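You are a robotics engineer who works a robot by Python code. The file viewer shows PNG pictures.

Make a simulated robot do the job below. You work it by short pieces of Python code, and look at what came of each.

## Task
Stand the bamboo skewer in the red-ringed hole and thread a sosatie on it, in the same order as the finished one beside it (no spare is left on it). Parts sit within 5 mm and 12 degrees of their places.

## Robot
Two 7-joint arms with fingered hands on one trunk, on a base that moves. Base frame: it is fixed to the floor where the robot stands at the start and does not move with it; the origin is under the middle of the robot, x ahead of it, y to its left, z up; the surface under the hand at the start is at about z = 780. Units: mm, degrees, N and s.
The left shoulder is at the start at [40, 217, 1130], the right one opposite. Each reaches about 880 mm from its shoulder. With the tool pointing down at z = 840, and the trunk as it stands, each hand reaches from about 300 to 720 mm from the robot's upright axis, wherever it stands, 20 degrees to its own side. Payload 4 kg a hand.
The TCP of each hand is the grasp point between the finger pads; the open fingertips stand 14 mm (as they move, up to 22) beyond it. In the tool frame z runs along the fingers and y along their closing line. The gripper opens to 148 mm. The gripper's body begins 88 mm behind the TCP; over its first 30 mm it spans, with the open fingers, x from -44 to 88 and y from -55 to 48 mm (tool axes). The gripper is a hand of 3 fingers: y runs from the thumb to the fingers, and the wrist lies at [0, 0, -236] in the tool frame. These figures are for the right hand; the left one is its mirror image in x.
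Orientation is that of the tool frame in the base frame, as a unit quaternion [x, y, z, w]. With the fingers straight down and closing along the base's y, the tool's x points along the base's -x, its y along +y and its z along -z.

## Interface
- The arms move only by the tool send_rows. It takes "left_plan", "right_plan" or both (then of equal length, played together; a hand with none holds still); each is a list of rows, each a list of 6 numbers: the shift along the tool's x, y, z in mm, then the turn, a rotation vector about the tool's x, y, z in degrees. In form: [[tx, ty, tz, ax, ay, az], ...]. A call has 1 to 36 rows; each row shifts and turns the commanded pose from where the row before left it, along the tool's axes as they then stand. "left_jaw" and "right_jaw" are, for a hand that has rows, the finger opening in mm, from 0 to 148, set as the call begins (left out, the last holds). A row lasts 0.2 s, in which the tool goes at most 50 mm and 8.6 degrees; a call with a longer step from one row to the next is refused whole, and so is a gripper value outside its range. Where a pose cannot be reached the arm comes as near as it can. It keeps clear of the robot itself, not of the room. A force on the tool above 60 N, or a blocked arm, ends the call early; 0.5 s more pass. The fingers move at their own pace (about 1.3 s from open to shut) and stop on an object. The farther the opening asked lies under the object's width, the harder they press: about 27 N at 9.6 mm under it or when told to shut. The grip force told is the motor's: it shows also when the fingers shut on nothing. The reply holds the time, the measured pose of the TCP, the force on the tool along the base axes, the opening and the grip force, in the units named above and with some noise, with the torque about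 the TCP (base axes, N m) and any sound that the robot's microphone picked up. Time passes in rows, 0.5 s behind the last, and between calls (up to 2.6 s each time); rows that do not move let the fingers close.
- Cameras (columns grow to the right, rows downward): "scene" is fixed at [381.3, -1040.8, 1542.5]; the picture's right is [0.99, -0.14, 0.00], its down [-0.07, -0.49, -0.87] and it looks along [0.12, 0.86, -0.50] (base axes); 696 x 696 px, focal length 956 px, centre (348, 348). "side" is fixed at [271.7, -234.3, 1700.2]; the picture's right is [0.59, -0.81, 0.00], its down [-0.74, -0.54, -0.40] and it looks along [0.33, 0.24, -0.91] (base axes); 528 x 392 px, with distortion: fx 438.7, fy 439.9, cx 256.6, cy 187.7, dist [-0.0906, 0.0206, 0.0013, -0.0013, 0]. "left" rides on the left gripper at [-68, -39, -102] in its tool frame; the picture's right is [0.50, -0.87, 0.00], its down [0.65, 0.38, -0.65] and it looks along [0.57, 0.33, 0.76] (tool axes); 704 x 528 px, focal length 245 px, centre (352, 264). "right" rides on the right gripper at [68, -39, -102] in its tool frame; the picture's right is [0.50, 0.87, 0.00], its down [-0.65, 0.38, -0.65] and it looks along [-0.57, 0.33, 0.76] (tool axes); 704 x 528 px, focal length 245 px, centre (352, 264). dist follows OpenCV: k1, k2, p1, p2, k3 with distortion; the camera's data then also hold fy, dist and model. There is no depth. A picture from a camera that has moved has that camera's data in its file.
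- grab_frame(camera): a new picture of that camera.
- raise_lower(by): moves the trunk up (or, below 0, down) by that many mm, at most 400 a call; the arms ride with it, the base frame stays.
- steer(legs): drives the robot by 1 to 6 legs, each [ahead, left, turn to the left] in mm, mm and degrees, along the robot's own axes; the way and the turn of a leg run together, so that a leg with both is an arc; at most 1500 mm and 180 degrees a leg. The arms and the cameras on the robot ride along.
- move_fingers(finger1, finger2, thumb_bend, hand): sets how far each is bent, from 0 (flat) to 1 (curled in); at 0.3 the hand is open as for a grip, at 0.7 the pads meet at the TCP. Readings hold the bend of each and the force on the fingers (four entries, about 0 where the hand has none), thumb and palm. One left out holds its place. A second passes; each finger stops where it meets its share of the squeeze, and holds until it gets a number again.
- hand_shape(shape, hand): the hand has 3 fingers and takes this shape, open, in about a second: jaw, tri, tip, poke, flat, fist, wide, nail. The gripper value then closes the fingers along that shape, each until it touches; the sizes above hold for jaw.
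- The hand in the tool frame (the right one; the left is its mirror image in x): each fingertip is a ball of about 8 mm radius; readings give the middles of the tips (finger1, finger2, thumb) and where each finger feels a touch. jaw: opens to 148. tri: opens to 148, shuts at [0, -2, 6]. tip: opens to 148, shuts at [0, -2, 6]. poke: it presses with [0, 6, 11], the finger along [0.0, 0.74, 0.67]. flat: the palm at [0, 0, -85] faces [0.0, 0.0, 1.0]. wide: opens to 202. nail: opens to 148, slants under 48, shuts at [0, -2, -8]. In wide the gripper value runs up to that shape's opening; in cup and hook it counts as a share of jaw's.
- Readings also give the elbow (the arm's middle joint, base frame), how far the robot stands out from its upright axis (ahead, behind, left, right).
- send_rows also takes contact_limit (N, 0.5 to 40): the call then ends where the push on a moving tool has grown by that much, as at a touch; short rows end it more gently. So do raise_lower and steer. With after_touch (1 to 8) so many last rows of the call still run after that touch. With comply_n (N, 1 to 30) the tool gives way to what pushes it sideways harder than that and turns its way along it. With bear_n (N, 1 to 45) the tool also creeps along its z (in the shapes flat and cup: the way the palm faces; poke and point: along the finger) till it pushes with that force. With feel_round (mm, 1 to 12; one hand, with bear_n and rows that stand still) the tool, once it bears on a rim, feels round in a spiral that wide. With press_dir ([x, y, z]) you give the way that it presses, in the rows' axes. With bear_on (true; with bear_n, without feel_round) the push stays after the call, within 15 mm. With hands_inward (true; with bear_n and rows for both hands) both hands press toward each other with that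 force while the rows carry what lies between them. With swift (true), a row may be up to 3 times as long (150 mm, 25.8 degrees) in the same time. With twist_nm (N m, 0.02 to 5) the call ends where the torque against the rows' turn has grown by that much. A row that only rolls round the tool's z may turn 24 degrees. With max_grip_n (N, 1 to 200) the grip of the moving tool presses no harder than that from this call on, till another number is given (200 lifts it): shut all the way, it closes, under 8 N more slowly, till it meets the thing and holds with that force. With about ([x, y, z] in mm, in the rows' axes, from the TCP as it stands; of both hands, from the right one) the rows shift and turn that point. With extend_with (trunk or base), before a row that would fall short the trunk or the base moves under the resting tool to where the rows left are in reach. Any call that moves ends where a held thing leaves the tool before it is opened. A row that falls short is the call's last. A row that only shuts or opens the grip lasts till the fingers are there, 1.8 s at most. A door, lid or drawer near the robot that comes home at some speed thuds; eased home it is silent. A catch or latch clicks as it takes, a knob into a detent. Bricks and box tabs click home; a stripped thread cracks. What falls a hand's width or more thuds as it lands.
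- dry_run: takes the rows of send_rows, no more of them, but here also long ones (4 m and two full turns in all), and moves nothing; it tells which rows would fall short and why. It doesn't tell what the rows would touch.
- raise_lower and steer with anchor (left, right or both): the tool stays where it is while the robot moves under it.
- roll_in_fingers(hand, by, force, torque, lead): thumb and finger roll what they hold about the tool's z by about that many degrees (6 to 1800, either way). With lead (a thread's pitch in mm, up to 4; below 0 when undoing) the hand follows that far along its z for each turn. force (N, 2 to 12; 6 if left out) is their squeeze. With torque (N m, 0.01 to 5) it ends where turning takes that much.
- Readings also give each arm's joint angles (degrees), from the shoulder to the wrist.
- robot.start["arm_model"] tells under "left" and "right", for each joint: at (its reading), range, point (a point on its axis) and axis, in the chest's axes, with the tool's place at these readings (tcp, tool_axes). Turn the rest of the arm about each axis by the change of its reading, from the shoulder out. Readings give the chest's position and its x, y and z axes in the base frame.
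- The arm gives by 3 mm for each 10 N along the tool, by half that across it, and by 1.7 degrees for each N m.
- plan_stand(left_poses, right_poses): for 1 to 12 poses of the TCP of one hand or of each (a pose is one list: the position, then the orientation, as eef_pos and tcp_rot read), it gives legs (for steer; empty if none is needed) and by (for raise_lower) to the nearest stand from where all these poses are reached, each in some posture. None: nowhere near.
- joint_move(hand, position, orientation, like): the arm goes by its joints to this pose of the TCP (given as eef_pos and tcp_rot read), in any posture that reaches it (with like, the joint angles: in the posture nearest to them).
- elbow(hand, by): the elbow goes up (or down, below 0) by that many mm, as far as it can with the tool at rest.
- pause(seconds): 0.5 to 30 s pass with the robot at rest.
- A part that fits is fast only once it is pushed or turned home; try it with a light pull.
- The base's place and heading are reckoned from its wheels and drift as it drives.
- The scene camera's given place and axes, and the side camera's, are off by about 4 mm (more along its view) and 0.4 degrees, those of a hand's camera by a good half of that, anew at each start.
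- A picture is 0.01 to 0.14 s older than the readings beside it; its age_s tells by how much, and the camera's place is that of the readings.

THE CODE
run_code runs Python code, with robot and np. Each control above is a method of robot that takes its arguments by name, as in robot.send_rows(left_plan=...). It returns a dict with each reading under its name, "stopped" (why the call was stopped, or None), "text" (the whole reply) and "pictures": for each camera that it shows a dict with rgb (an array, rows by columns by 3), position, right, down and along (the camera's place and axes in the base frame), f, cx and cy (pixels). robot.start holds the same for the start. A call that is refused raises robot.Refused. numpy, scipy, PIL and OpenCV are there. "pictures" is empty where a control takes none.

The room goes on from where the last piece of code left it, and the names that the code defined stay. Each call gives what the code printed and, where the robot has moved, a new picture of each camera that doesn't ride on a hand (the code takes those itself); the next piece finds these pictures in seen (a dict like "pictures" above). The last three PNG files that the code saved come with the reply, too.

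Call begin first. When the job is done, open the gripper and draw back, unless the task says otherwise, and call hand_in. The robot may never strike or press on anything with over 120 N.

Request:
begin()

```text
The code runs in /workdir/runs/start0.
time: 0.0
left_eef_pos: [437.7, 114.0, 1072.4]
left_tcp_rot: [-0.001, 1.0, 0.0, -0.001]
left_force: [-0.1, 0.4, -0.2]
left_moment: [0.03, 0.0, 0.01]
left_gripper_width: 147.7
left_grasp_force: 0.0
left_shape: jaw
left_bend: [0.3, 0.3, 0.3]
left_finger forces: [0.1, 0.1, 0.1, 0.0, 0.1, 0.0]
left_fingertips: [[-71.7, 41.3, 6.8], [70.4, 40.9, 6.0], [0.1, -82.1, 6.1]]
left_joint angles: [114.7, 30.4, -90.0, 105.2, -106.3, 118.5, -53.9]
left_elbow: [338.4, 372.9, 1268.8]
right_eef_pos: [433.7, -292.5, 1151.2]
right_tcp_rot: [0.0, 1.0, 0.001, 0.0]
right_force: [0.2, 0.5, 0.3]
right_moment: [0.01, -0.01, 0.0]
right_gripper_width: 147.7
right_grasp_force: 0.0
right_shape: jaw
right_bend: [0.3, 0.3, 0.3]
right_finger forces: [0.1, 0.1, 0.1, 0.1, 0.0, 0.1]
right_fingertips: [[71.2, 40.9, 5.7], [-70.0, 41.0, 5.6], [0.1, -82.3, 6.1]]
right_joint angles: [123.8, 50.0, -90.0, 98.0, -122.1, 145.8, 84.7]
right_elbow: [253.6, -476.7, 1271.2]
trunk travel left (down, up): [-300.0, 206.0]
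robot x, y, heading: [-2.0, 0.7, 0.0]
stands out: [532.0, 276.0, 434.0, 546.0]
chest position: [5.9, -1.5, 1129.3]
chest axes: [[1.0, 0.0, -0.0043], [0.0, 1.0, 0.0007], [0.0043, -0.0007, 1.0]]
at 0 s; pictures: scene, side
```

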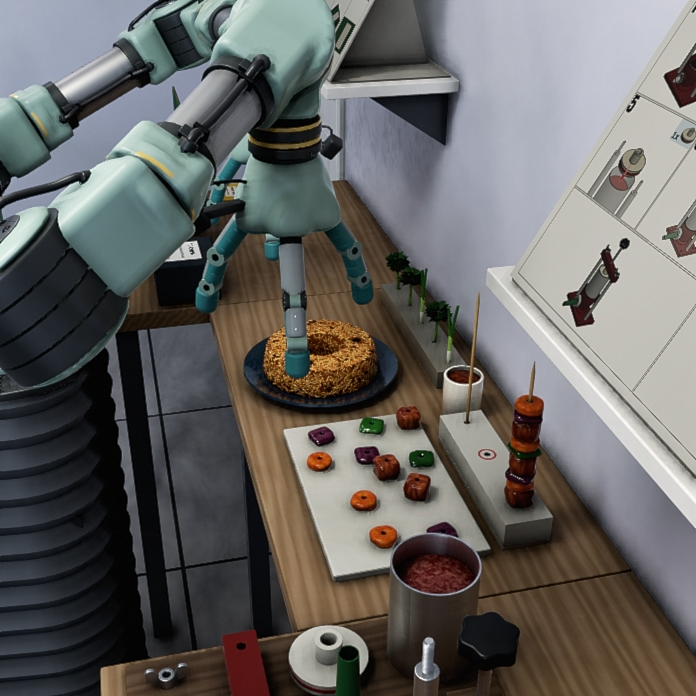

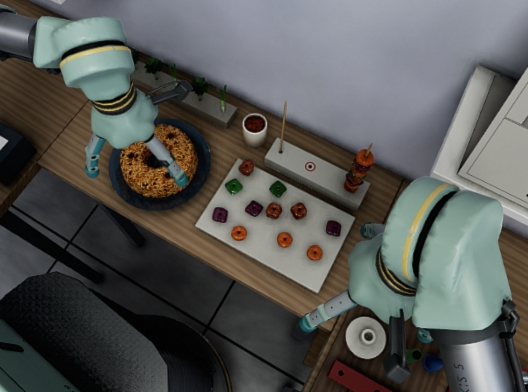

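```python
from PIL import Image
import numpy as np, cv2, json
S=robot.start
print(S.keys())
print(S['text'] if 'text' in S else '')
for k,v in S['pictures'].items():
    print(k,{a:b for a,b in v.items() if a!='rgb'})
print(S['arm_model'])
def save(rgb,name,box=None,scale=1):
    im=Image.fromarray(np.asarray(rgb).astype(np.uint8))
    if box: im=im.crop(box)
    if scale!=1: im=im.resize((int(im.width*scale),int(im.height*scale)),Image.LANCZOS)
    im.save(name)
save(S['pictures']['scene']['rgb'],'a.png',(270,280,580,600),3.5)
save(S['pictures']['side']['rgb'],'b.png',(180,85,400,300),5)
r=robot.grab_frame(camera='right')
print(r.keys())
print({a:b for a,b in r['pictures']['right'].items() if a!='rgb'})
save(r['pictures']['right']['rgb'],'c.png',None,1.5)
```

```text
dict_keys(['stopped', 'text', 'time', 'left_eef_pos', 'left_tcp_rot', 'left_force', 'left_moment', 'left_gripper_width', 'left_grasp_force', 'left_shape', 'left_bend', 'left_finger forces', 'left_fingertips', 'left_joint angles', 'left_elbow', 'right_eef_pos', 'right_tcp_rot', 'right_force', 'right_moment', 'right_gripper_width', 'right_grasp_force', 'right_shape', 'right_bend', 'right_finger forces', 'right_fingertips', 'right_joint angles', 'right_elbow', 'trunk travel left (down, up)', 'robot x, y, heading', 'stands out', 'chest position', 'chest axes', 'pictures', 'arm_model'])
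time: 0.0
left_eef_pos: [437.7, 114.0, 1072.4]
left_tcp_rot: [-0.001, 1.0, 0.0, -0.001]
left_force: [-0.1, 0.4, -0.2]
left_moment: [0.03, 0.0, 0.01]
left_gripper_width: 147.7
left_grasp_force: 0.0
left_shape: jaw
left_bend: [0.3, 0.3, 0.3]
left_finger forces: [0.1, 0.1, 0.1, 0.0, 0.1, 0.0]
left_fingertips: [[-71.7, 41.3, 6.8], [70.4, 40.9, 6.0], [0.1, -82.1, 6.1]]
left_joint angles: [114.7, 30.4, -90.0, 105.2, -106.3, 118.5, -53.9]
left_elbow: [338.4, 372.9, 1268.8]
right_eef_pos: [433.7, -292.5, 1151.2]
right_tcp_rot: [0.0, 1.0, 0.001, 0.0]
right_force: [0.2, 0.5, 0.3]
right_moment: [0.01, -0.01, 0.0]
right_gripper_width: 147.7
right_grasp_force: 0.0
right_shape: jaw
right_bend: [0.3, 0.3, 0.3]
right_finger forces: [0.1, 0.1, 0.1, 0.1, 0.0, 0.1]
right_fingertips: [[71.2, 40.9, 5.7], [-70.0, 41.0, 5.6], [0.1, -82.3, 6.1]]
right_joint angles: [123.8, 50.0, -90.0, 98.0, -122.1, 145.8, 84.7]
right_elbow: [253.6, -476.7, 1271.2]
trunk travel left (down, up): [-300.0, 206.0]
robot x, y, heading: [-2.0, 0.7, 0.0]
stands out: [532.0, 276.0, 434.0, 546.0]
chest position: [5.9, -1.5, 1129.3]
chest axes: [[1.0, 0.0, -0.0043], [0.0, 1.0, 0.0007], [0.0043, -0.0007, 1.0]]
scene {'position': array([  381.3, -1040.8,  1542.5]), 'right': array([ 0.9903, -0.139 ,  0.    ]), 'down': array([-0.0692, -0.493 , -0.8673]), 'along': array([ 0.1206,  0.8589, -0.4978]), 'f': 956.1, 'cx': 348.0, 'cy': 348.0, 'age_s': 0.03}
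right {'position': array([ 365.1, -330.6, 1251.7]), 'right': array([-0.501 ,  0.8654,  0.0023]), 'down': array([0.6564, 0.3782, 0.6527]), 'along': array([ 0.5641,  0.3285, -0.7576]), 'f': 245.2, 'cx': 352.0, 'cy': 264.0, 'age_s': 0.021}
left {'position': array([ 505.9,   75.1, 1172.8]), 'right': array([-0.4988, -0.8667, -0.0023]), 'down': array([-0.6561,  0.3759,  0.6544]), 'along': array([-0.5663,  0.3279, -0.7562]), 'f': 245.2, 'cx': 352.0, 'cy': 264.0, 'age_s': 0.03}
side {'position': array([ 271.7, -234.3, 1700.2]), 'right': array([ 0.5863, -0.8101,  0.    ]), 'down': array([-0.7409, -0.5362, -0.4044]), 'along': array([ 0.3276,  0.2371, -0.9146]), 'f': 438.7, 'cx': 256.6, 'cy': 187.7, 'fy': 439.9, 'dist': array([-0.0906,  0.0206,  0.0013, -0.0013,  0.    ]), 'model': 'radial', 'age_s': 0.043}
{'left': {'at': [114.74, 30.37, -90.04, 105.23, -106.3, 118.53, -53.9], 'range': [[-66.0, 170.0], [-23.0, 147.0], [-147.0, 147.0], [2.0, 144.0], [-164.0, 164.0], [-164.0, 164.0], [-172.0, 172.0]], 'point': [[35.2, 147.2, 0.9], [35.2, 217.4, 0.8], [120.8, 272.8, 40.7], [334.6, 376.2, 140.2], [381.9, 298.2, 162.3], [426.7, 115.9, 183.1], [427.1, 115.9, 128.1]], 'axis': [[0.0, -1.0, 0.0007], [-0.4224, 0.0007, 0.9064], [-0.782, -0.5058, -0.3641], [0.4221, -0.0001, -0.9065], [-0.237, 0.9652, -0.1104], [0.5062, 0.7001, 0.5037], [-0.0078, 0.0007, 1.0]], 'slides': [False, False, False, False, False, False, False], 'tcp': [428.5, 115.8, -52.5], 'tool_axes': [[-1.0, -0.0001, -0.0078], [-0.0001, 1.0, -0.0007], [0.0078, -0.0007, -1.0]]}, 'right': {'at': [123.76, 50.04, -90.01, 98.02, -122.13, 145.77, 84.72], 'range': [[-66.0, 170.0], [-23.0, 147.0], [-147.0, 147.0], [2.0, 144.0], [-164.0, 164.0], [-164.0, 164.0], [-172.0, 172.0]], 'point': [[35.2, -145.6, 1.1], [35.2, -215.7, 1.1], [93.5, -299.7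, 40.5], [248.7, -476.3, 145.4], [316.6, -430.3, 191.1], [421.4, -290.0, 261.7], [421.8, -290.0, 206.7]], 'axis': [[0.0, -1.0, 0.0007], [0.5592, -0.0006, -0.829], [0.5324, -0.7663, 0.3597], [-0.5591, 0.0008, 0.8291], [0.555, 0.7432, 0.3736], [0.0834, 0.862, -0.5], [0.0076, -0.0005, -1.0]], 'slides': [False, False, False, False, False, False, False], 'tcp': [423.2, -290.1, 26.0], 'tool_axes': [[-1.0, 0.0, -0.0076], [0.0, 1.0, -0.0005], [0.0076, -0.0005, -1.0]]}}
dict_keys(['stopped', 'text', 'taken', 'pictures'])
{'position': array([ 365.1, -330.6, 1251.7]), 'right': array([-0.501 ,  0.8654,  0.0023]), 'down': array([0.6564, 0.3782, 0.6527]), 'along': array([ 0.5641,  0.3285, -0.7576]), 'f': 245.2, 'cx': 352.0, 'cy': 264.0, 'age_s': 0.021}
at 0 s; pictures: a.png, b.png, c.png
```

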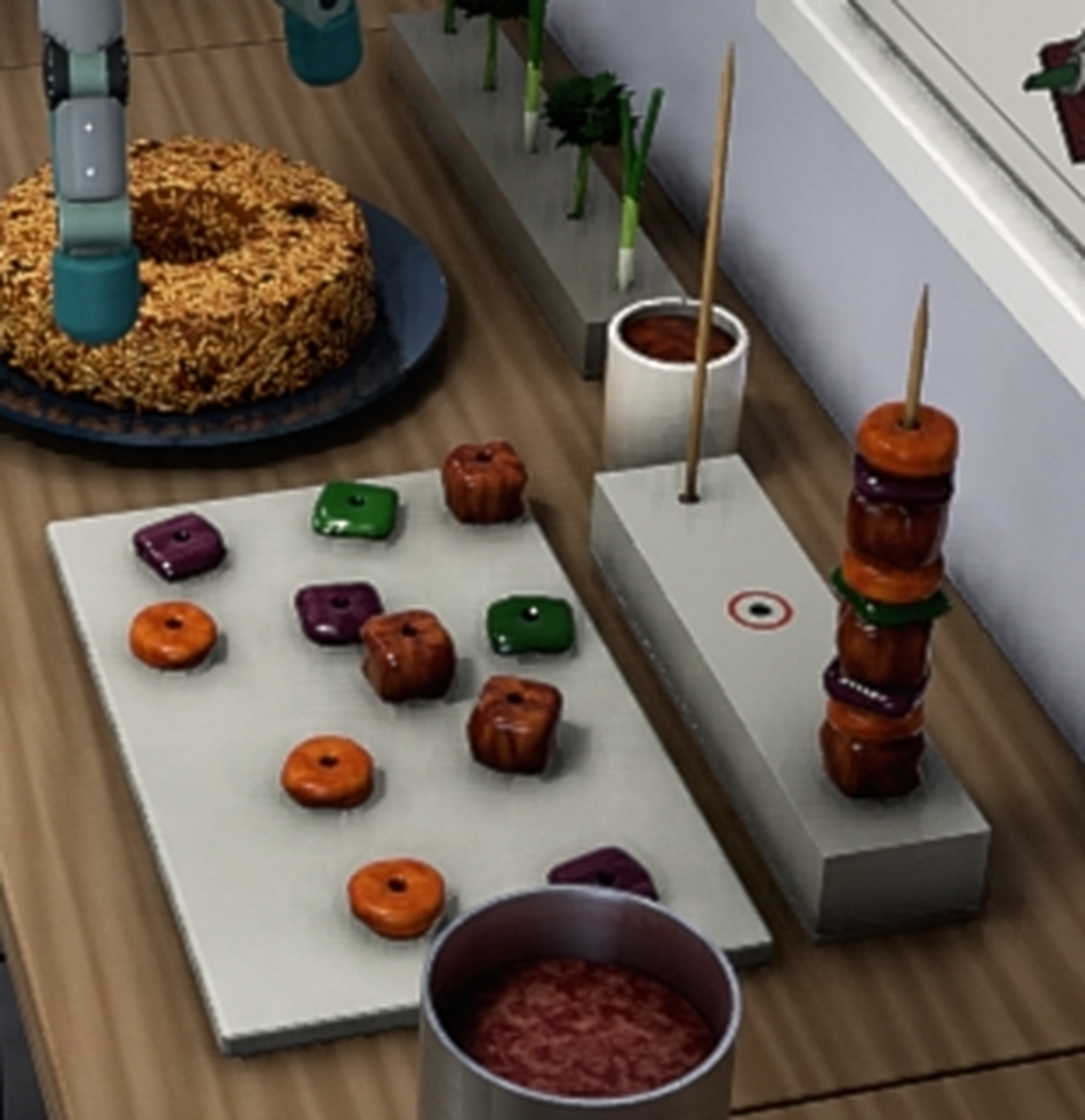

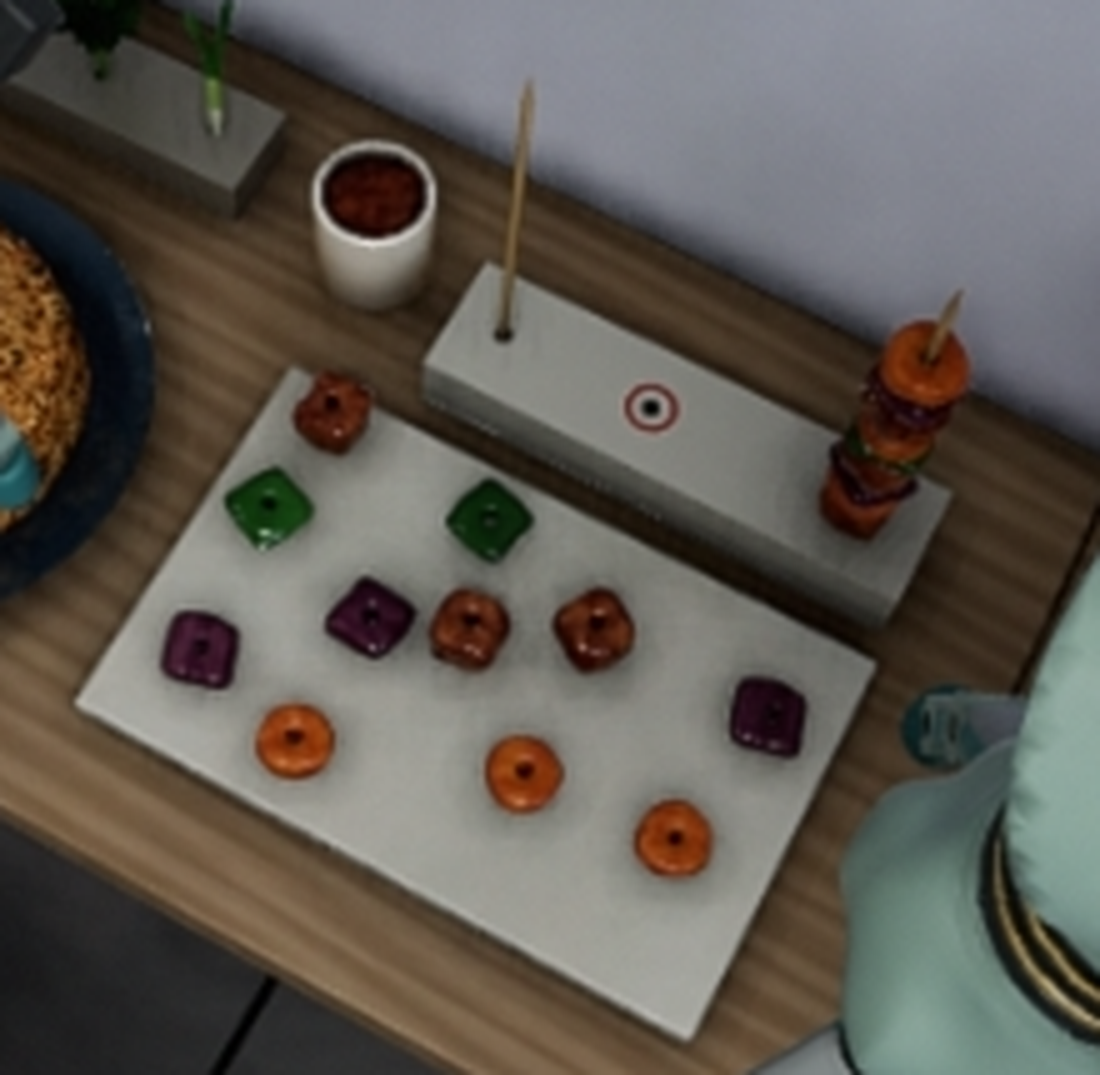

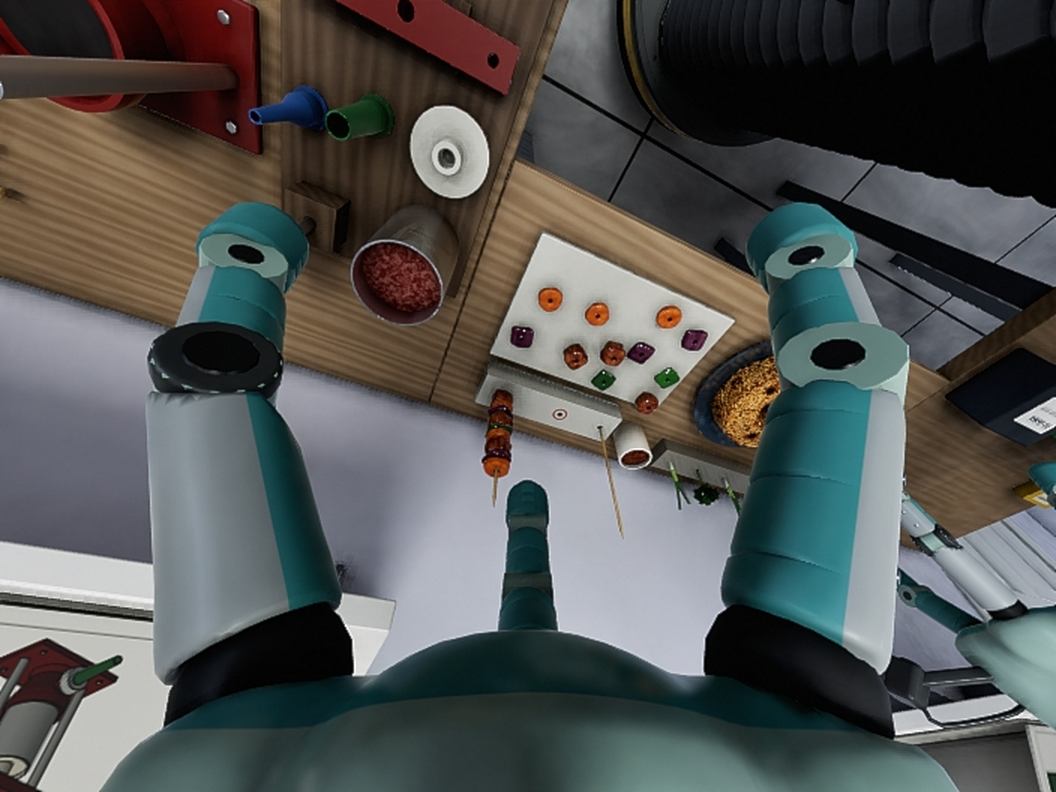

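```python
from scipy.spatial.transform import Rotation as Rot
np.set_printoptions(precision=2,suppress=True,linewidth=150)
def ray(c,u,v):
    fx=c['f']; fy=c.get('fy',fx)
    if c.get('dist') is not None:
        K=np.array([[fx,0,c['cx']],[0,fy,c['cy']],[0,0,1.]])
        p=cv2.undistortPoints(np.array([[[u,v]]],float),K,np.array(c['dist'],float))[0,0]
        x,y=p
    else:
        x=(u-c['cx'])/fx; y=(v-c['cy'])/fy
    d=np.array(c['along'])+x*np.array(c['right'])+y*np.array(c['down'])
    return np.array(c['position'],float), d/np.linalg.norm(d)
def proj(c,P):
    P=np.asarray(P,float)-np.array(c['position'])
    z=P@np.array(c['along']); x=P@np.array(c['right'])/z; y=P@np.array(c['down'])/z
    fx=c['f']; fy=c.get('fy',fx)
    if c.get('dist') is not None:
        k1,k2,p1,p2,k3=c['dist']; r2=x*x+y*y
        s=1+k1*r2+k2*r2**2+k3*r2**3
        x,y=x*s+2*p1*x*y+p2*(r2+2*x*x), y*s+p1*(r2+2*y*y)+2*p2*x*y
    return np.array([c['cx']+fx*x,c['cy']+fy*y]).T
def tri(obs):
    A=np.zeros((3,3));b=np.zeros(3);rs=[]
    for c,u,v in obs:
        o,d=ray(c,u,v); M=np.eye(3)-np.outer(d,d); A+=M;b+=M@o; rs.append((o,M))
    P=np.linalg.solve(A,b)
    return P,[round(float(np.linalg.norm(M@(P-o))),2) for o,M in rs]
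def onz(c,u,v,z):
    o,d=ray(c,u,v); return o+d*(z-o[2])/d[2]
sc=S['pictures']['scene']; sd=S['pictures']['side']
pts={'red':((760,610),(651,408)),'sparehole':((689,497),(504,334)),'sparetip':((731,42),(530,78)),'modeltip':((926,283),(962,289)),
'modeltop':((910,424),(929,360)),
'm1':((485,456),(333,403)),'m2':((409,631),(471,620)),'m3':((516,698),(597,622)),
'g1':((357,500),(268,504)),'g2':((532,612),(490,518)),
'p1':((182,537),(200,649)),'p2':((340,603),(371,616)),'p3':((604,879),(770,715)),
'o1':((175,624),(294,738)),'o2':((329,762),(525,771)),'o3':((397,885),(675,838)),
'blkA':((596,475),(424,366)),'blkB':((738,455),(488,263)),'blkC':((989,829),(951,493)),'blkD':((824,857),(889,601)),
'brdA':((49,524),(77,703)),'brdD':((224,1040),(692,1036)),'brdC':((772,942),(876,662)),'cup':((678,333),(375,192))}
P0={}
for k,(a,b) in pts.items():
    P,e=tri([(sc,270+a[0]/3.5,280+a[1]/3.5),(sd,180+b[0]/5,85+b[1]/5)])
    P0[k]=P
    print(k,P,e)
save(sc['rgb'],'a.png',(480,350,570,520),7)
save(r['pictures']['right']['rgb'],'c.png',(300,140,500,370),5)
l=robot.grab_frame(camera='left')
save(l['pictures']['left']['rgb'],'b.png',None,1.5)
```

```text
red [701.55 -71.72 809.23] [2.82, 2.82]
sparehole [693.68   3.95 809.22] [2.76, 2.76]
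sparetip [ 697.14    6.07 1005.32] [2.73, 2.73]
modeltip [ 712.29 -173.74 1008.59] [2.61, 2.61]
modeltop [ 711.7  -174.2   955.85] [2.11, 2.11]
m1 [621.17  47.99 805.53] [2.01, 2.01]
m2 [570.93 -63.75 806.68] [2.18, 2.18]
m3 [ 601.87 -108.96  807.33] [2.43, 2.43]
g1 [569.19  46.48 790.08] [1.59, 1.59]
g2 [621.89 -39.65 792.31] [1.48, 1.48]
p1 [496.3   28.37 791.39] [0.77, 0.77]
p2 [551.53 -24.01 792.48] [1.96, 1.96]
p3 [ 615.52 -192.26  793.03] [2.37, 2.37]
o1 [487.09 -30.27 793.36] [1.01, 1.01]
o2 [ 532.28 -119.92  794.49] [1.81, 1.81]
o3 [ 544.83 -188.54  795.37] [1.92, 1.92]
blkA [660.41  24.74 808.03] [1.51, 1.51]
blkB [720.73  31.67 808.15] [2.86, 2.86]
blkC [ 744.85 -204.25  810.12] [2.91, 2.91]
blkD [ 685.96 -207.81  807.25] [1.96, 1.96]
brdA [446.73  59.98 780.65] [0.98, 0.98]
brdD [ 480.67 -240.06  782.71] [2.99, 2.99]
brdC [ 668.42 -217.29  781.08] [2.95, 2.95]
cup [709.22  88.7  831.37] [3.0, 3.0]
at 0 s; pictures: a.png, c.png, b.png
```

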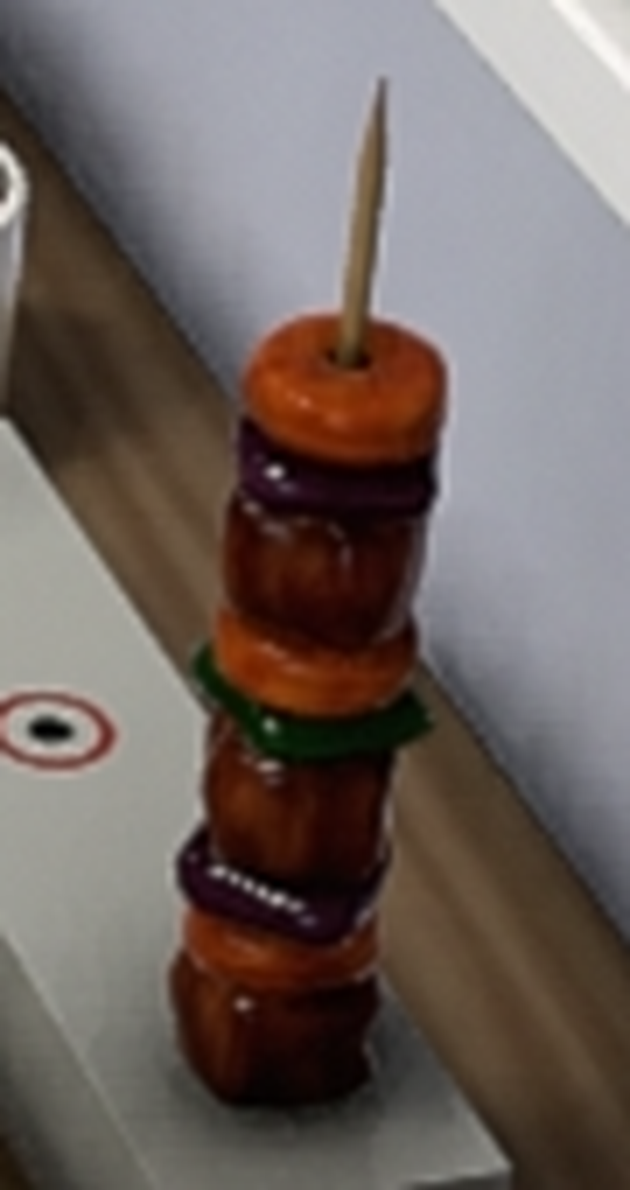

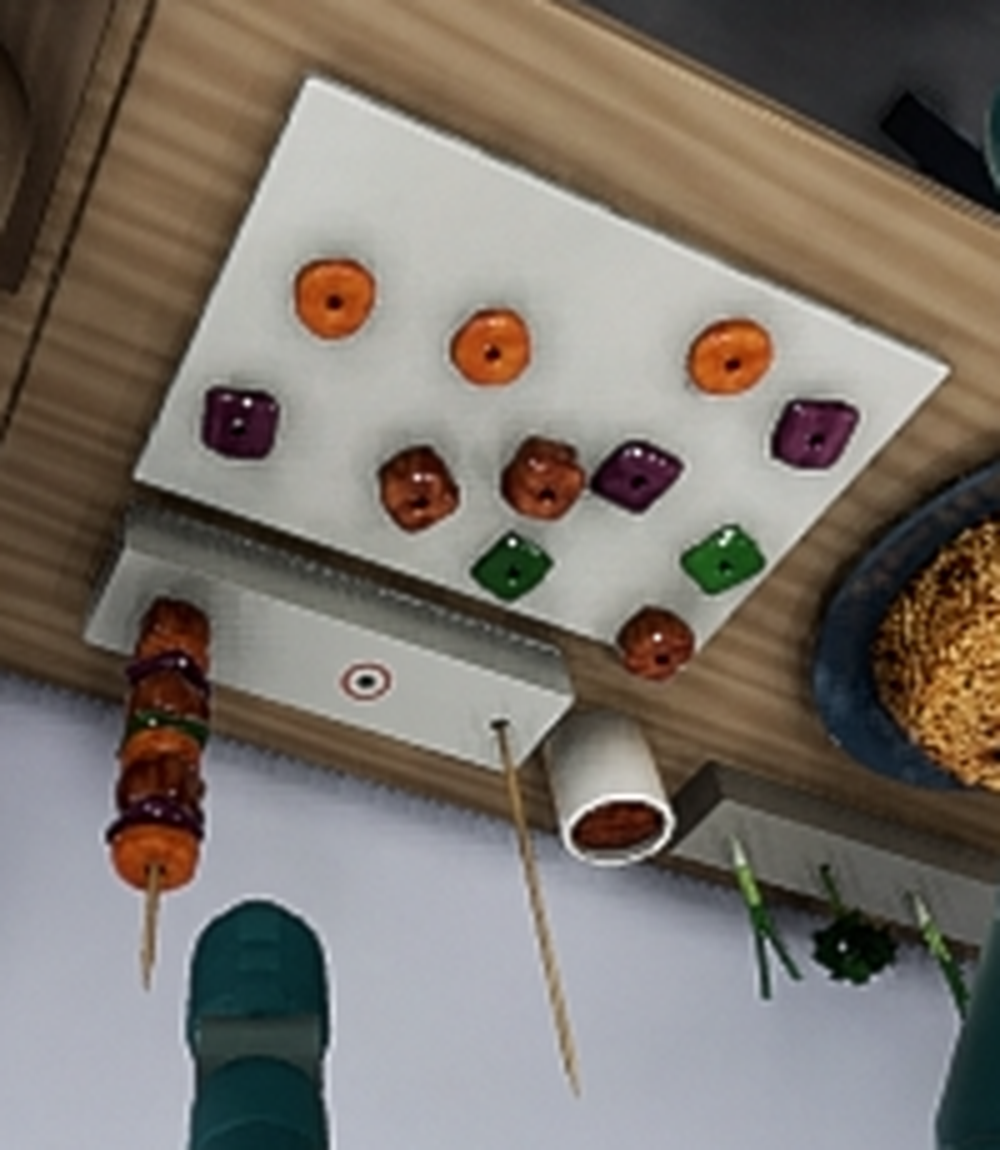

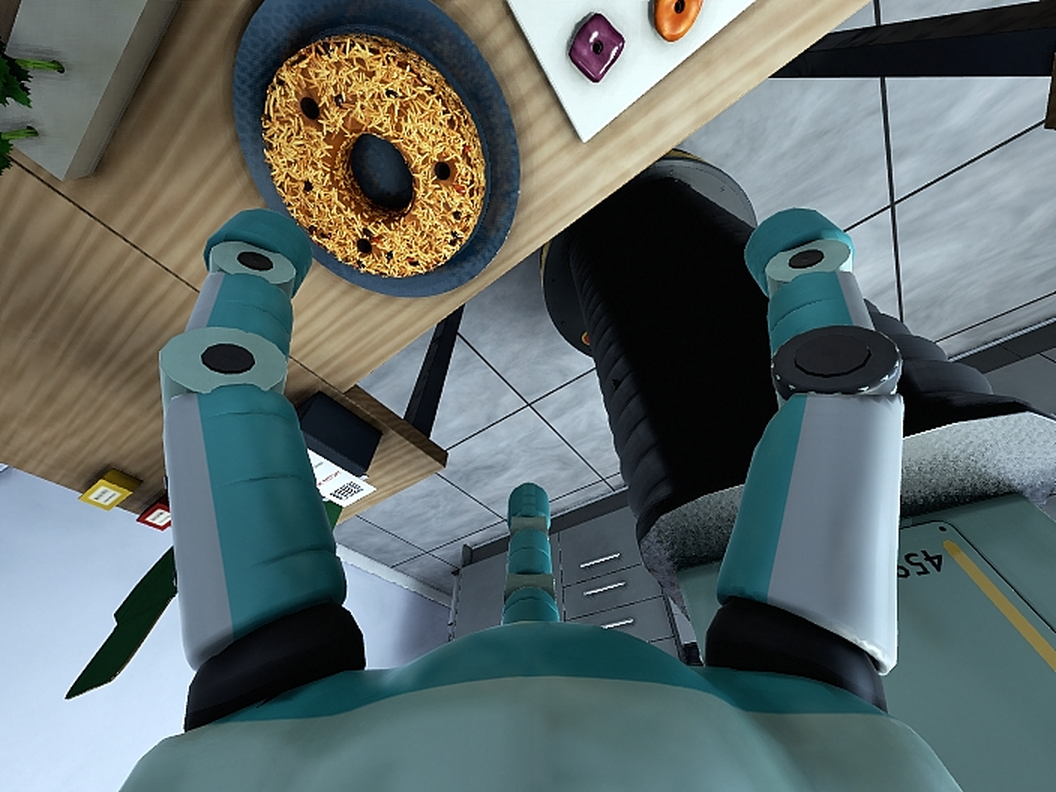

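```python
rc=r['pictures']['right']
# wall line / table edges
for nm,c,u,v in [('wall sc',sc,630,568),('wall sc2',sc,346,181),('wall sd',sd,400,175),('wall sd2',sd,240,96),('wall rc',rc,280/1.5,372/1.5),('front sc',sc,290,632),('front sc2',sc,212,315),('front sd',sd,300,312),('front sd2',sd,40,160)]:
    print(nm,onz(c,u,v,774))
print('shelf',tri([(sc,487,271),(rc,388/1.5,630/1.5)]),tri([(sc,487,271),(sd,434,163)]))
print('pot',tri([(sc,435,562),(rc,398/1.5,283/1.5)]))
print('rtable corner',onz(sc,101,668,800),onz(rc,565/1.5,0,800),onz(rc,455/1.5,295/1.5,800))
def quat_yaw(yaw,tilt=None):
    R=Rot.from_euler('z',yaw,degrees=True)*Rot.from_quat([0,1,0,0])
    return R
for yaw in (0,-30,-60):
    q=list(quat_yaw(yaw).as_quat())
    poses=[[701,-72,1060]+q,[701,-72,920]+q,[694,4,950]+q,[694,4,1040]+q,[487,-30,795]+q,[621,48,795]+q,[615,-192,795]+q]
    print(yaw,robot.plan_stand(right_poses=poses))
save(sc['rgb'],'a.png',None,1.6)
save(sd['rgb'],'b.png',None,2.2)
```

```text
wall sc [ 818.54 -264.48  774.  ]
wall sc2 [ 671.15 1056.93  774.  ]
wall sd [ 828.94 -249.64  774.  ]
wall sd2 [785.68 189.97 774.  ]
wall rc [ 876.97 -497.25  774.  ]
front sc [ 421.96 -307.43  774.  ]
front sc2 [351.94 430.43 774.  ]
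front sd [ 429.34 -231.02  774.  ]
front sd2 [355.16 474.58 774.  ]
shelf (array([ 615.34, -280.51, 1175.47]), [3.1, 3.1]) (array([ 623.86, -272.8 , 1172.81]), [7.78, 7.78])
pot (array([ 560.29, -364.24,  905.97]), [0.61, 0.61])
rtable corner [ 232.06 -353.2   800.  ] [ 305.39 -328.01  800.  ] [ 598.01 -305.12  800.  ]
0 {'stopped': None, 'text': 'legs: [[150.0, 0.0, 0.0], [0.0, 0.0, 15.0]]\nby: 0.0', 'legs': [[150.0, 0.0, 0.0], [0.0, 0.0, 15.0]], 'by': 0.0, 'pictures': {}}
-30 {'stopped': None, 'text': 'legs: [[150.0, 0.0, 0.0], [0.0, 0.0, 15.0]]\nby: 0.0', 'legs': [[150.0, 0.0, 0.0], [0.0, 0.0, 15.0]], 'by': 0.0, 'pictures': {}}
-60 {'stopped': None, 'text': 'legs: [[150.0, 0.0, 0.0], [0.0, 0.0, 15.0]]\nby: 0.0', 'legs': [[150.0, 0.0, 0.0], [0.0, 0.0, 15.0]], 'by': 0.0, 'pictures': {}}
at 0 s; pictures: scene, side, a.png, b.png
```

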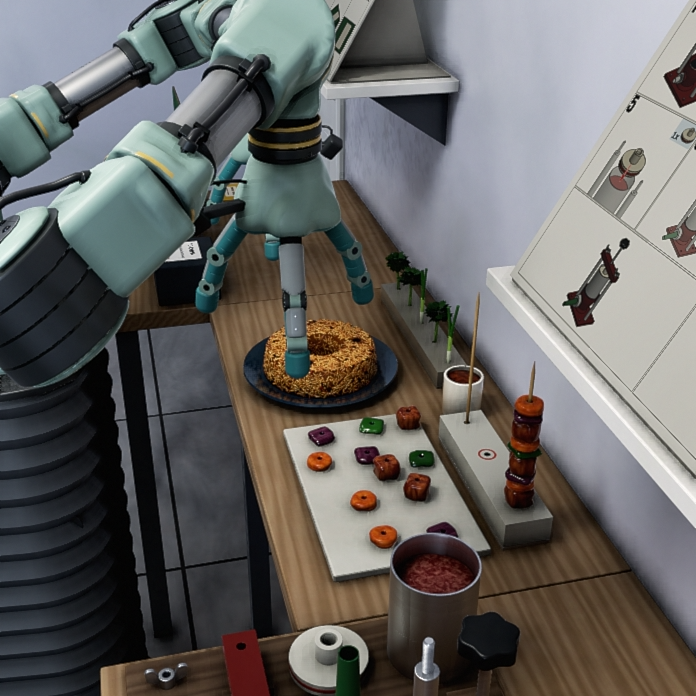

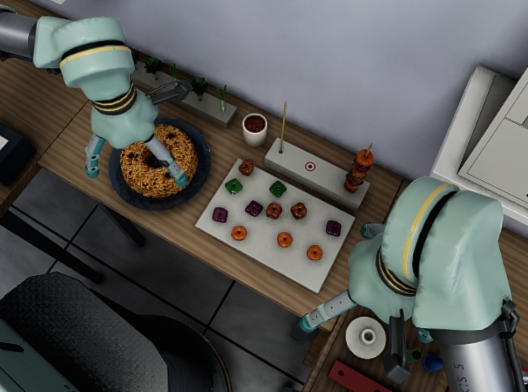

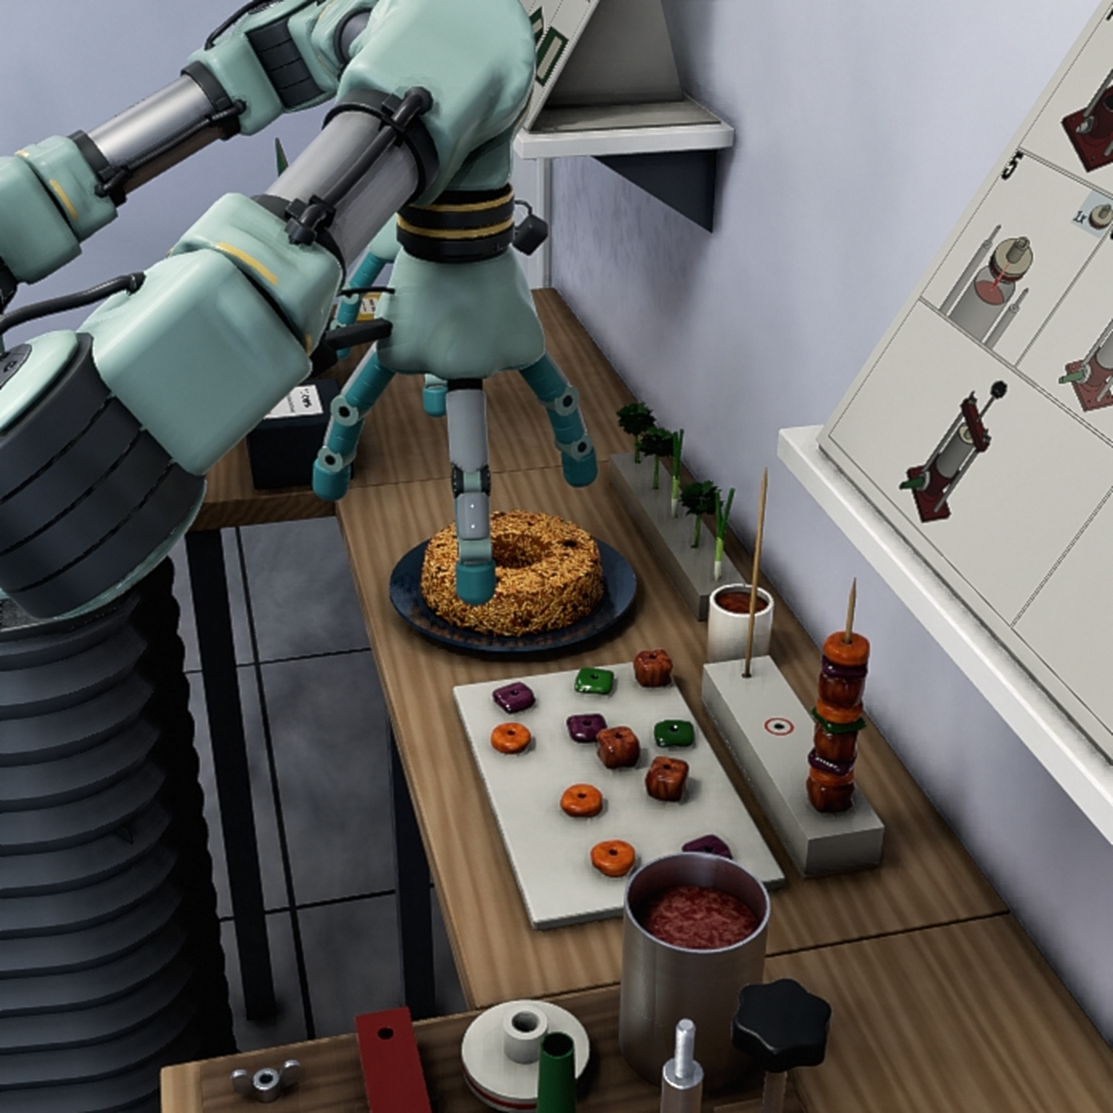

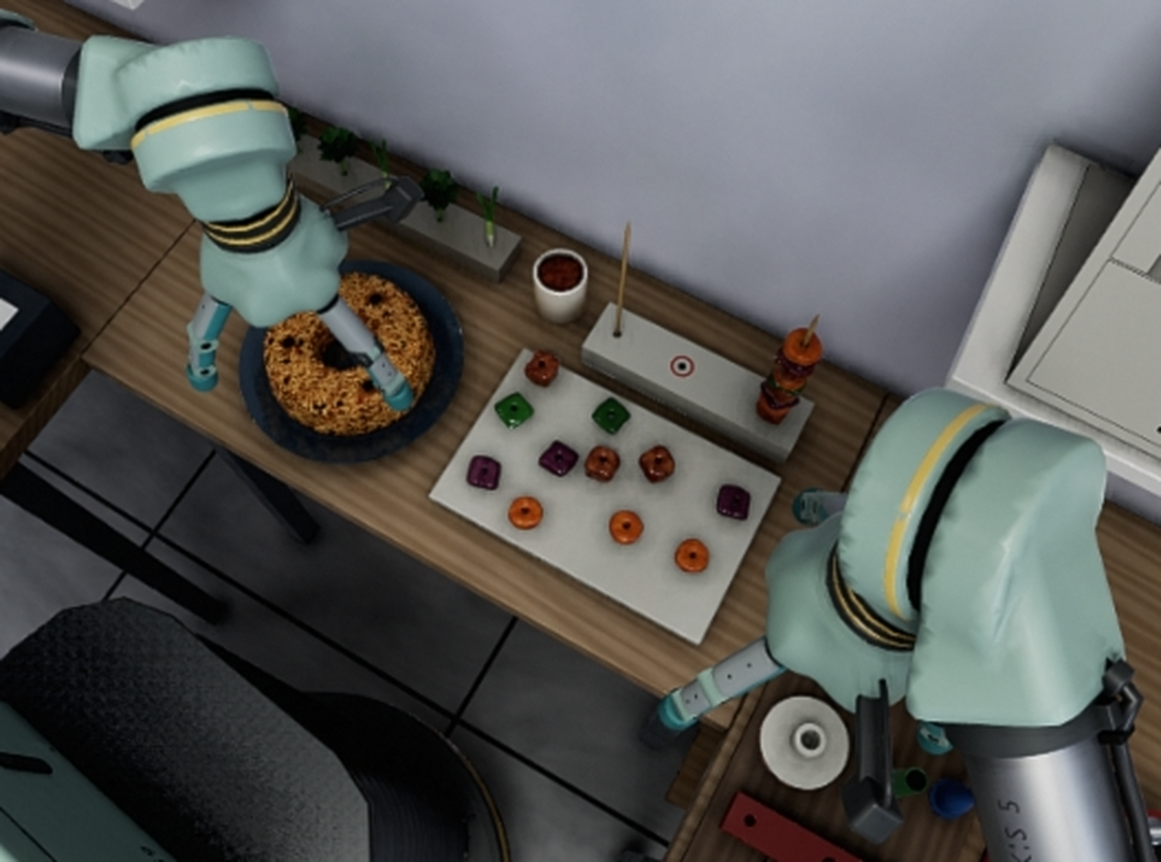

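```python
ST={k:v for k,v in S.items()}
LOG=[]
def upd(res):
    for k,v in res.items():
        if k!='pictures': ST[k]=v
    LOG.append(res.get('text'))
    if res.get('stopped'): print('STOPPED:',res['stopped'])
    for k in res:
        if 'sound' in k or 'hear' in k: print('SOUND',k,res[k])
    return res
def pose(h): return np.array(ST[h+'_eef_pos'],float), Rot.from_quat(ST[h+'_tcp_rot'])
def down(yaw): return Rot.from_euler('z',yaw,degrees=True)*Rot.from_quat([0,1,0,0])
def mkrows(p0,R0,p1,R1,step=25,astep=6,ease=False):
    p0=np.array(p0,float);p1=np.array(p1,float)
    rv=(R0.inv()*R1).as_rotvec()
    n=int(max(1,np.ceil(np.linalg.norm(p1-p0)/step),np.ceil(np.degrees(np.linalg.norm(rv))/astep)))
    s=np.linspace(0,1,n+1)
    if ease and n>=2:
        n=int(np.ceil(n*1.5)); s=np.linspace(0,1,n+1); s=3*s**2-2*s**3
    rows=[]
    for i in range(n):
        Ri=R0*Rot.from_rotvec(rv*s[i]); ds=s[i+1]-s[i]
        rows.append([float(x) for x in list(Ri.inv().apply((p1-p0)*ds))+list(np.degrees(rv*ds))])
    return rows
def brief(h):
    p,R=pose(h)
    e=(R*Rot.from_quat([0,1,0,0]).inv()).as_euler('xyz',degrees=True)
    print(h,'t',ST['time'],'p',p,'rpy',e,'F',ST[h+'_force'],'w',ST[h+'_gripper_width'],'g',ST[h+'_grasp_force'],'ff',ST[h+'_finger forces'])
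def dry(h,p1,R1=None):
    p0,R0=pose(h); R1=R0 if R1 is None else R1
    rows=mkrows(p0,R0,p1,R1,45,8)
    return robot.dry_run(**{h+'_plan':rows})['text']
print('rod',onz(rc,228/1.5,75/1.5,830), tri([(sc,428,640),(rc,2,52)]))
print('knob',tri([(sc,490,635),(rc,280/1.5,235/1.5)]))
print('left shelf',tri([(sc,325,88),(sd,57,3)]),tri([(sc,458,82),(sd,62,3)]))
print(dry('right',[270,-300,1170]))
ps=[]
for i in range(4):
    res=upd(robot.pause(seconds=0.5)); print(res['left_eef_pos'],res['left_tcp_rot'],res['left_force'],res['robot x, y, heading'])
print(res['text'])
```

```text
rod [ 491.97 -555.06  830.  ] (array([ 502.22, -557.1 , 1009.67]), [6.41, 6.41])
knob (array([ 578.06, -468.89,  908.23]), [9.59, 9.59])
left shelf (array([ 544.17,  380.87, 1167.59]), [2.37, 2.37]) (array([ 667.49,  426.01, 1134.57]), [95.19, 95.19])
every row is in reach
right fingertips at the last pose, as now bent (base frame): [[197.0, -257.0, 1164.0], [339.0, -257.0, 1164.0], [268.0, -380.0, 1164.0]]
[438.3, 114.4, 1071.7] [-0.001, 1.0, 0.001, -0.001] [0.2, 0.4, 1.3] [-2.0, 0.7, 0.0]
[438.2, 114.4, 1071.8] [-0.001, 1.0, 0.001, -0.001] [-0.5, 0.5, -0.1] [-2.0, 0.7, 0.0]
[438.4, 114.6, 1071.8] [-0.001, 1.0, 0.001, -0.001] [-0.2, -0.7, -0.2] [-2.0, 0.7, 0.0]
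[438.4, 114.5, 1071.7] [-0.001, 1.0, 0.001, -0.001] [0.3, 0.1, 0.8] [-2.0, 0.7, 0.0]
time: 2.0
left_eef_pos: [438.4, 114.5, 1071.7]
left_tcp_rot: [-0.001, 1.0, 0.001, -0.001]
left_force: [0.3, 0.1, 0.8]
left_mean force: [-0.13, 0.08, -0.29]
left_moment: [0.0, -0.01, -0.06]
left_gripper_width: 147.7
left_grasp_force: 0.0
left_shape: jaw
left_bend: [0.3, 0.3, 0.3]
left_finger forces: [0.0, 0.1, 0.0, 0.0, 0.1, 0.0]
left_fingertips: [[-71.7, 41.3, 6.8], [70.4, 40.9, 6.0], [0.1, -82.1, 6.1]]
left_joint angles: [114.7, 30.3, -90.1, 105.2, -106.3, 118.5, -53.9]
left_elbow: [338.4, 372.9, 1268.8]
right_eef_pos: [433.6, -292.9, 1151.4]
right_tcp_rot: [0.0, 1.0, 0.001, 0.0]
right_force: [-0.1, 0.2, 0.6]
right_mean force: [-0.05, 0.22, 0.08]
right_moment: [0.06, -0.02, 0.02]
right_gripper_width: 147.7
right_grasp_force: 0.0
right_shape: jaw
right_bend: [0.3, 0.3, 0.3]
right_finger forces: [0.0, 0.1, 0.1, 0.0, 0.0, 0.0]
right_fingertips: [[71.2, 40.9, 5.7], [-70.0, 41.0, 5.6], [0.1, -82.3, 6.1]]
right_joint angles: [123.8, 50.1, -90.1, 97.9, -122.1, 145.8, 84.6]
right_elbow: [256.6, -476.4, 1269.4]
trunk travel left (down, up): [-300.0, 206.0]
robot x, y, heading: [-2.0, 0.7, 0.0]
stands out: [532.0, 276.0, 434.0, 546.0]
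chest position: [5.9, -1.5, 1129.3]
chest axes: [[1.0, 0.0, -0.0043], [0.0, 1.0, 0.0007], [0.0043, -0.0007, 1.0]]
at 2 s; pictures: scene, side
```

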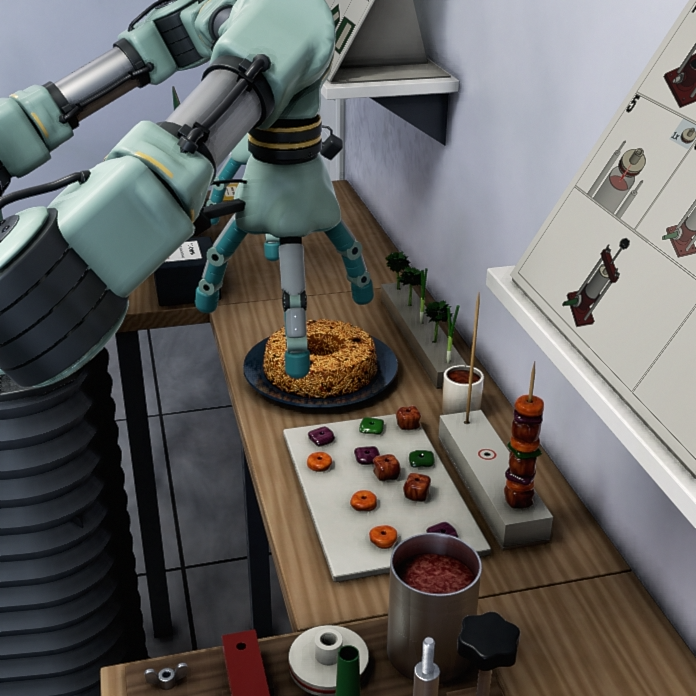

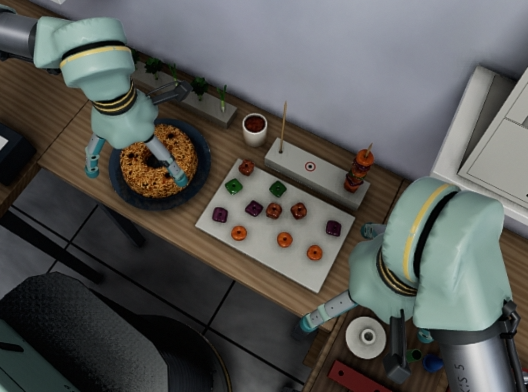

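```python
def jaw(h,w,n=1,**kw):
    return upd(robot.send_rows(**{h+'_plan':[[0]*6]*n,h+'_jaw':w},**kw))
def grab(c): return robot.grab_frame(camera=c)['pictures'][c]
tiles=[];tiles2=[]
for shp in ('jaw','tip','nail'):
    upd(robot.hand_shape(shape=shp,hand='right'))
    row=[];row2=[]
    for w in (60,44,30,4):
        res=jaw('right',w,2)
        print(shp,w,res['right_gripper_width'],res['right_fingertips'],res['right_bend'],res['right_grasp_force'])
        row.append(grab('scene')['rgb'][170:400,190:390]); row2.append(grab('right')['rgb'][100:480,130:570])
    tiles.append(np.hstack(row));tiles2.append(np.hstack(row2))
save(np.vstack(tiles),'a.png',None,1.8)
save(np.vstack(tiles2),'b.png',None,0.9)
print(list(res['pictures'].keys()))
```

```text
jaw 60 60.1 [[31.9, 18.5, 5.6], [-31.6, 18.3, 6.5], [-0.6, -37.5, 6.2]] [0.54, 0.54, 0.53] 0.1
jaw 44 42.7 [[25.3, 15.3, 6.0], [-25.8, 14.9, 6.4], [0.5, -30.0, 6.2]] [0.59, 0.59, 0.59] 0.1
jaw 30 28.8 [[19.0, 11.3, 5.8], [-18.7, 11.0, 5.7], [-0.2, -22.6, 6.2]] [0.62, 0.62, 0.62] 0.0
jaw 4 4.5 [[8.2, 3.4, 5.2], [-8.2, 4.2, 5.3], [0.0, -8.3, 6.3]] [0.7, 0.7, 0.69] 0.1
tip 60 59.0 [[31.7, 17.7, 5.3], [-31.9, 18.2, 6.3], [0.9, -36.6, 6.6]] [0.54, 0.54, 0.54] 0.1
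tip 44 43.0 [[24.6, 14.0, 6.0], [-24.8, 13.7, 6.0], [-0.6, -30.4, 6.6]] [0.59, 0.59, 0.58] 0.1
tip 30 28.9 [[19.0, 10.7, 5.7], [-18.5, 10.6, 5.7], [-0.3, -22.1, 5.6]] [0.63, 0.63, 0.62] 0.1
tip 4 3.8 [[7.8, 5.3, 4.7], [-7.6, 5.7, 5.8], [-0.3, -9.8, 6.3]] [0.69, 0.69, 0.69] 0.0
nail 60 59.2 [[30.0, 17.6, -1.3], [-29.9, 17.0, -1.2], [0.1, -35.8, -0.4]] [0.57, 0.57, 0.48] 0.0
nail 44 45.7 [[25.1, 15.1, -8.2], [-25.5, 15.2, -7.9], [0.4, -30.5, -8.4]] [0.63, 0.63, 0.51] 0.1
nail 30 28.2 [[18.5, 10.8, -8.7], [-19.4, 10.8, -7.5], [0.0, -23.0, -7.6]] [0.67, 0.67, 0.55] 0.1
nail 4 3.9 [[8.1, 4.8, -7.7], [-7.7, 5.4, -8.2], [0.5, -10.0, -8.6]] [0.74, 0.74, 0.62] 0.0
[]
at 25 s; pictures: scene, side, a.png, b.png
```

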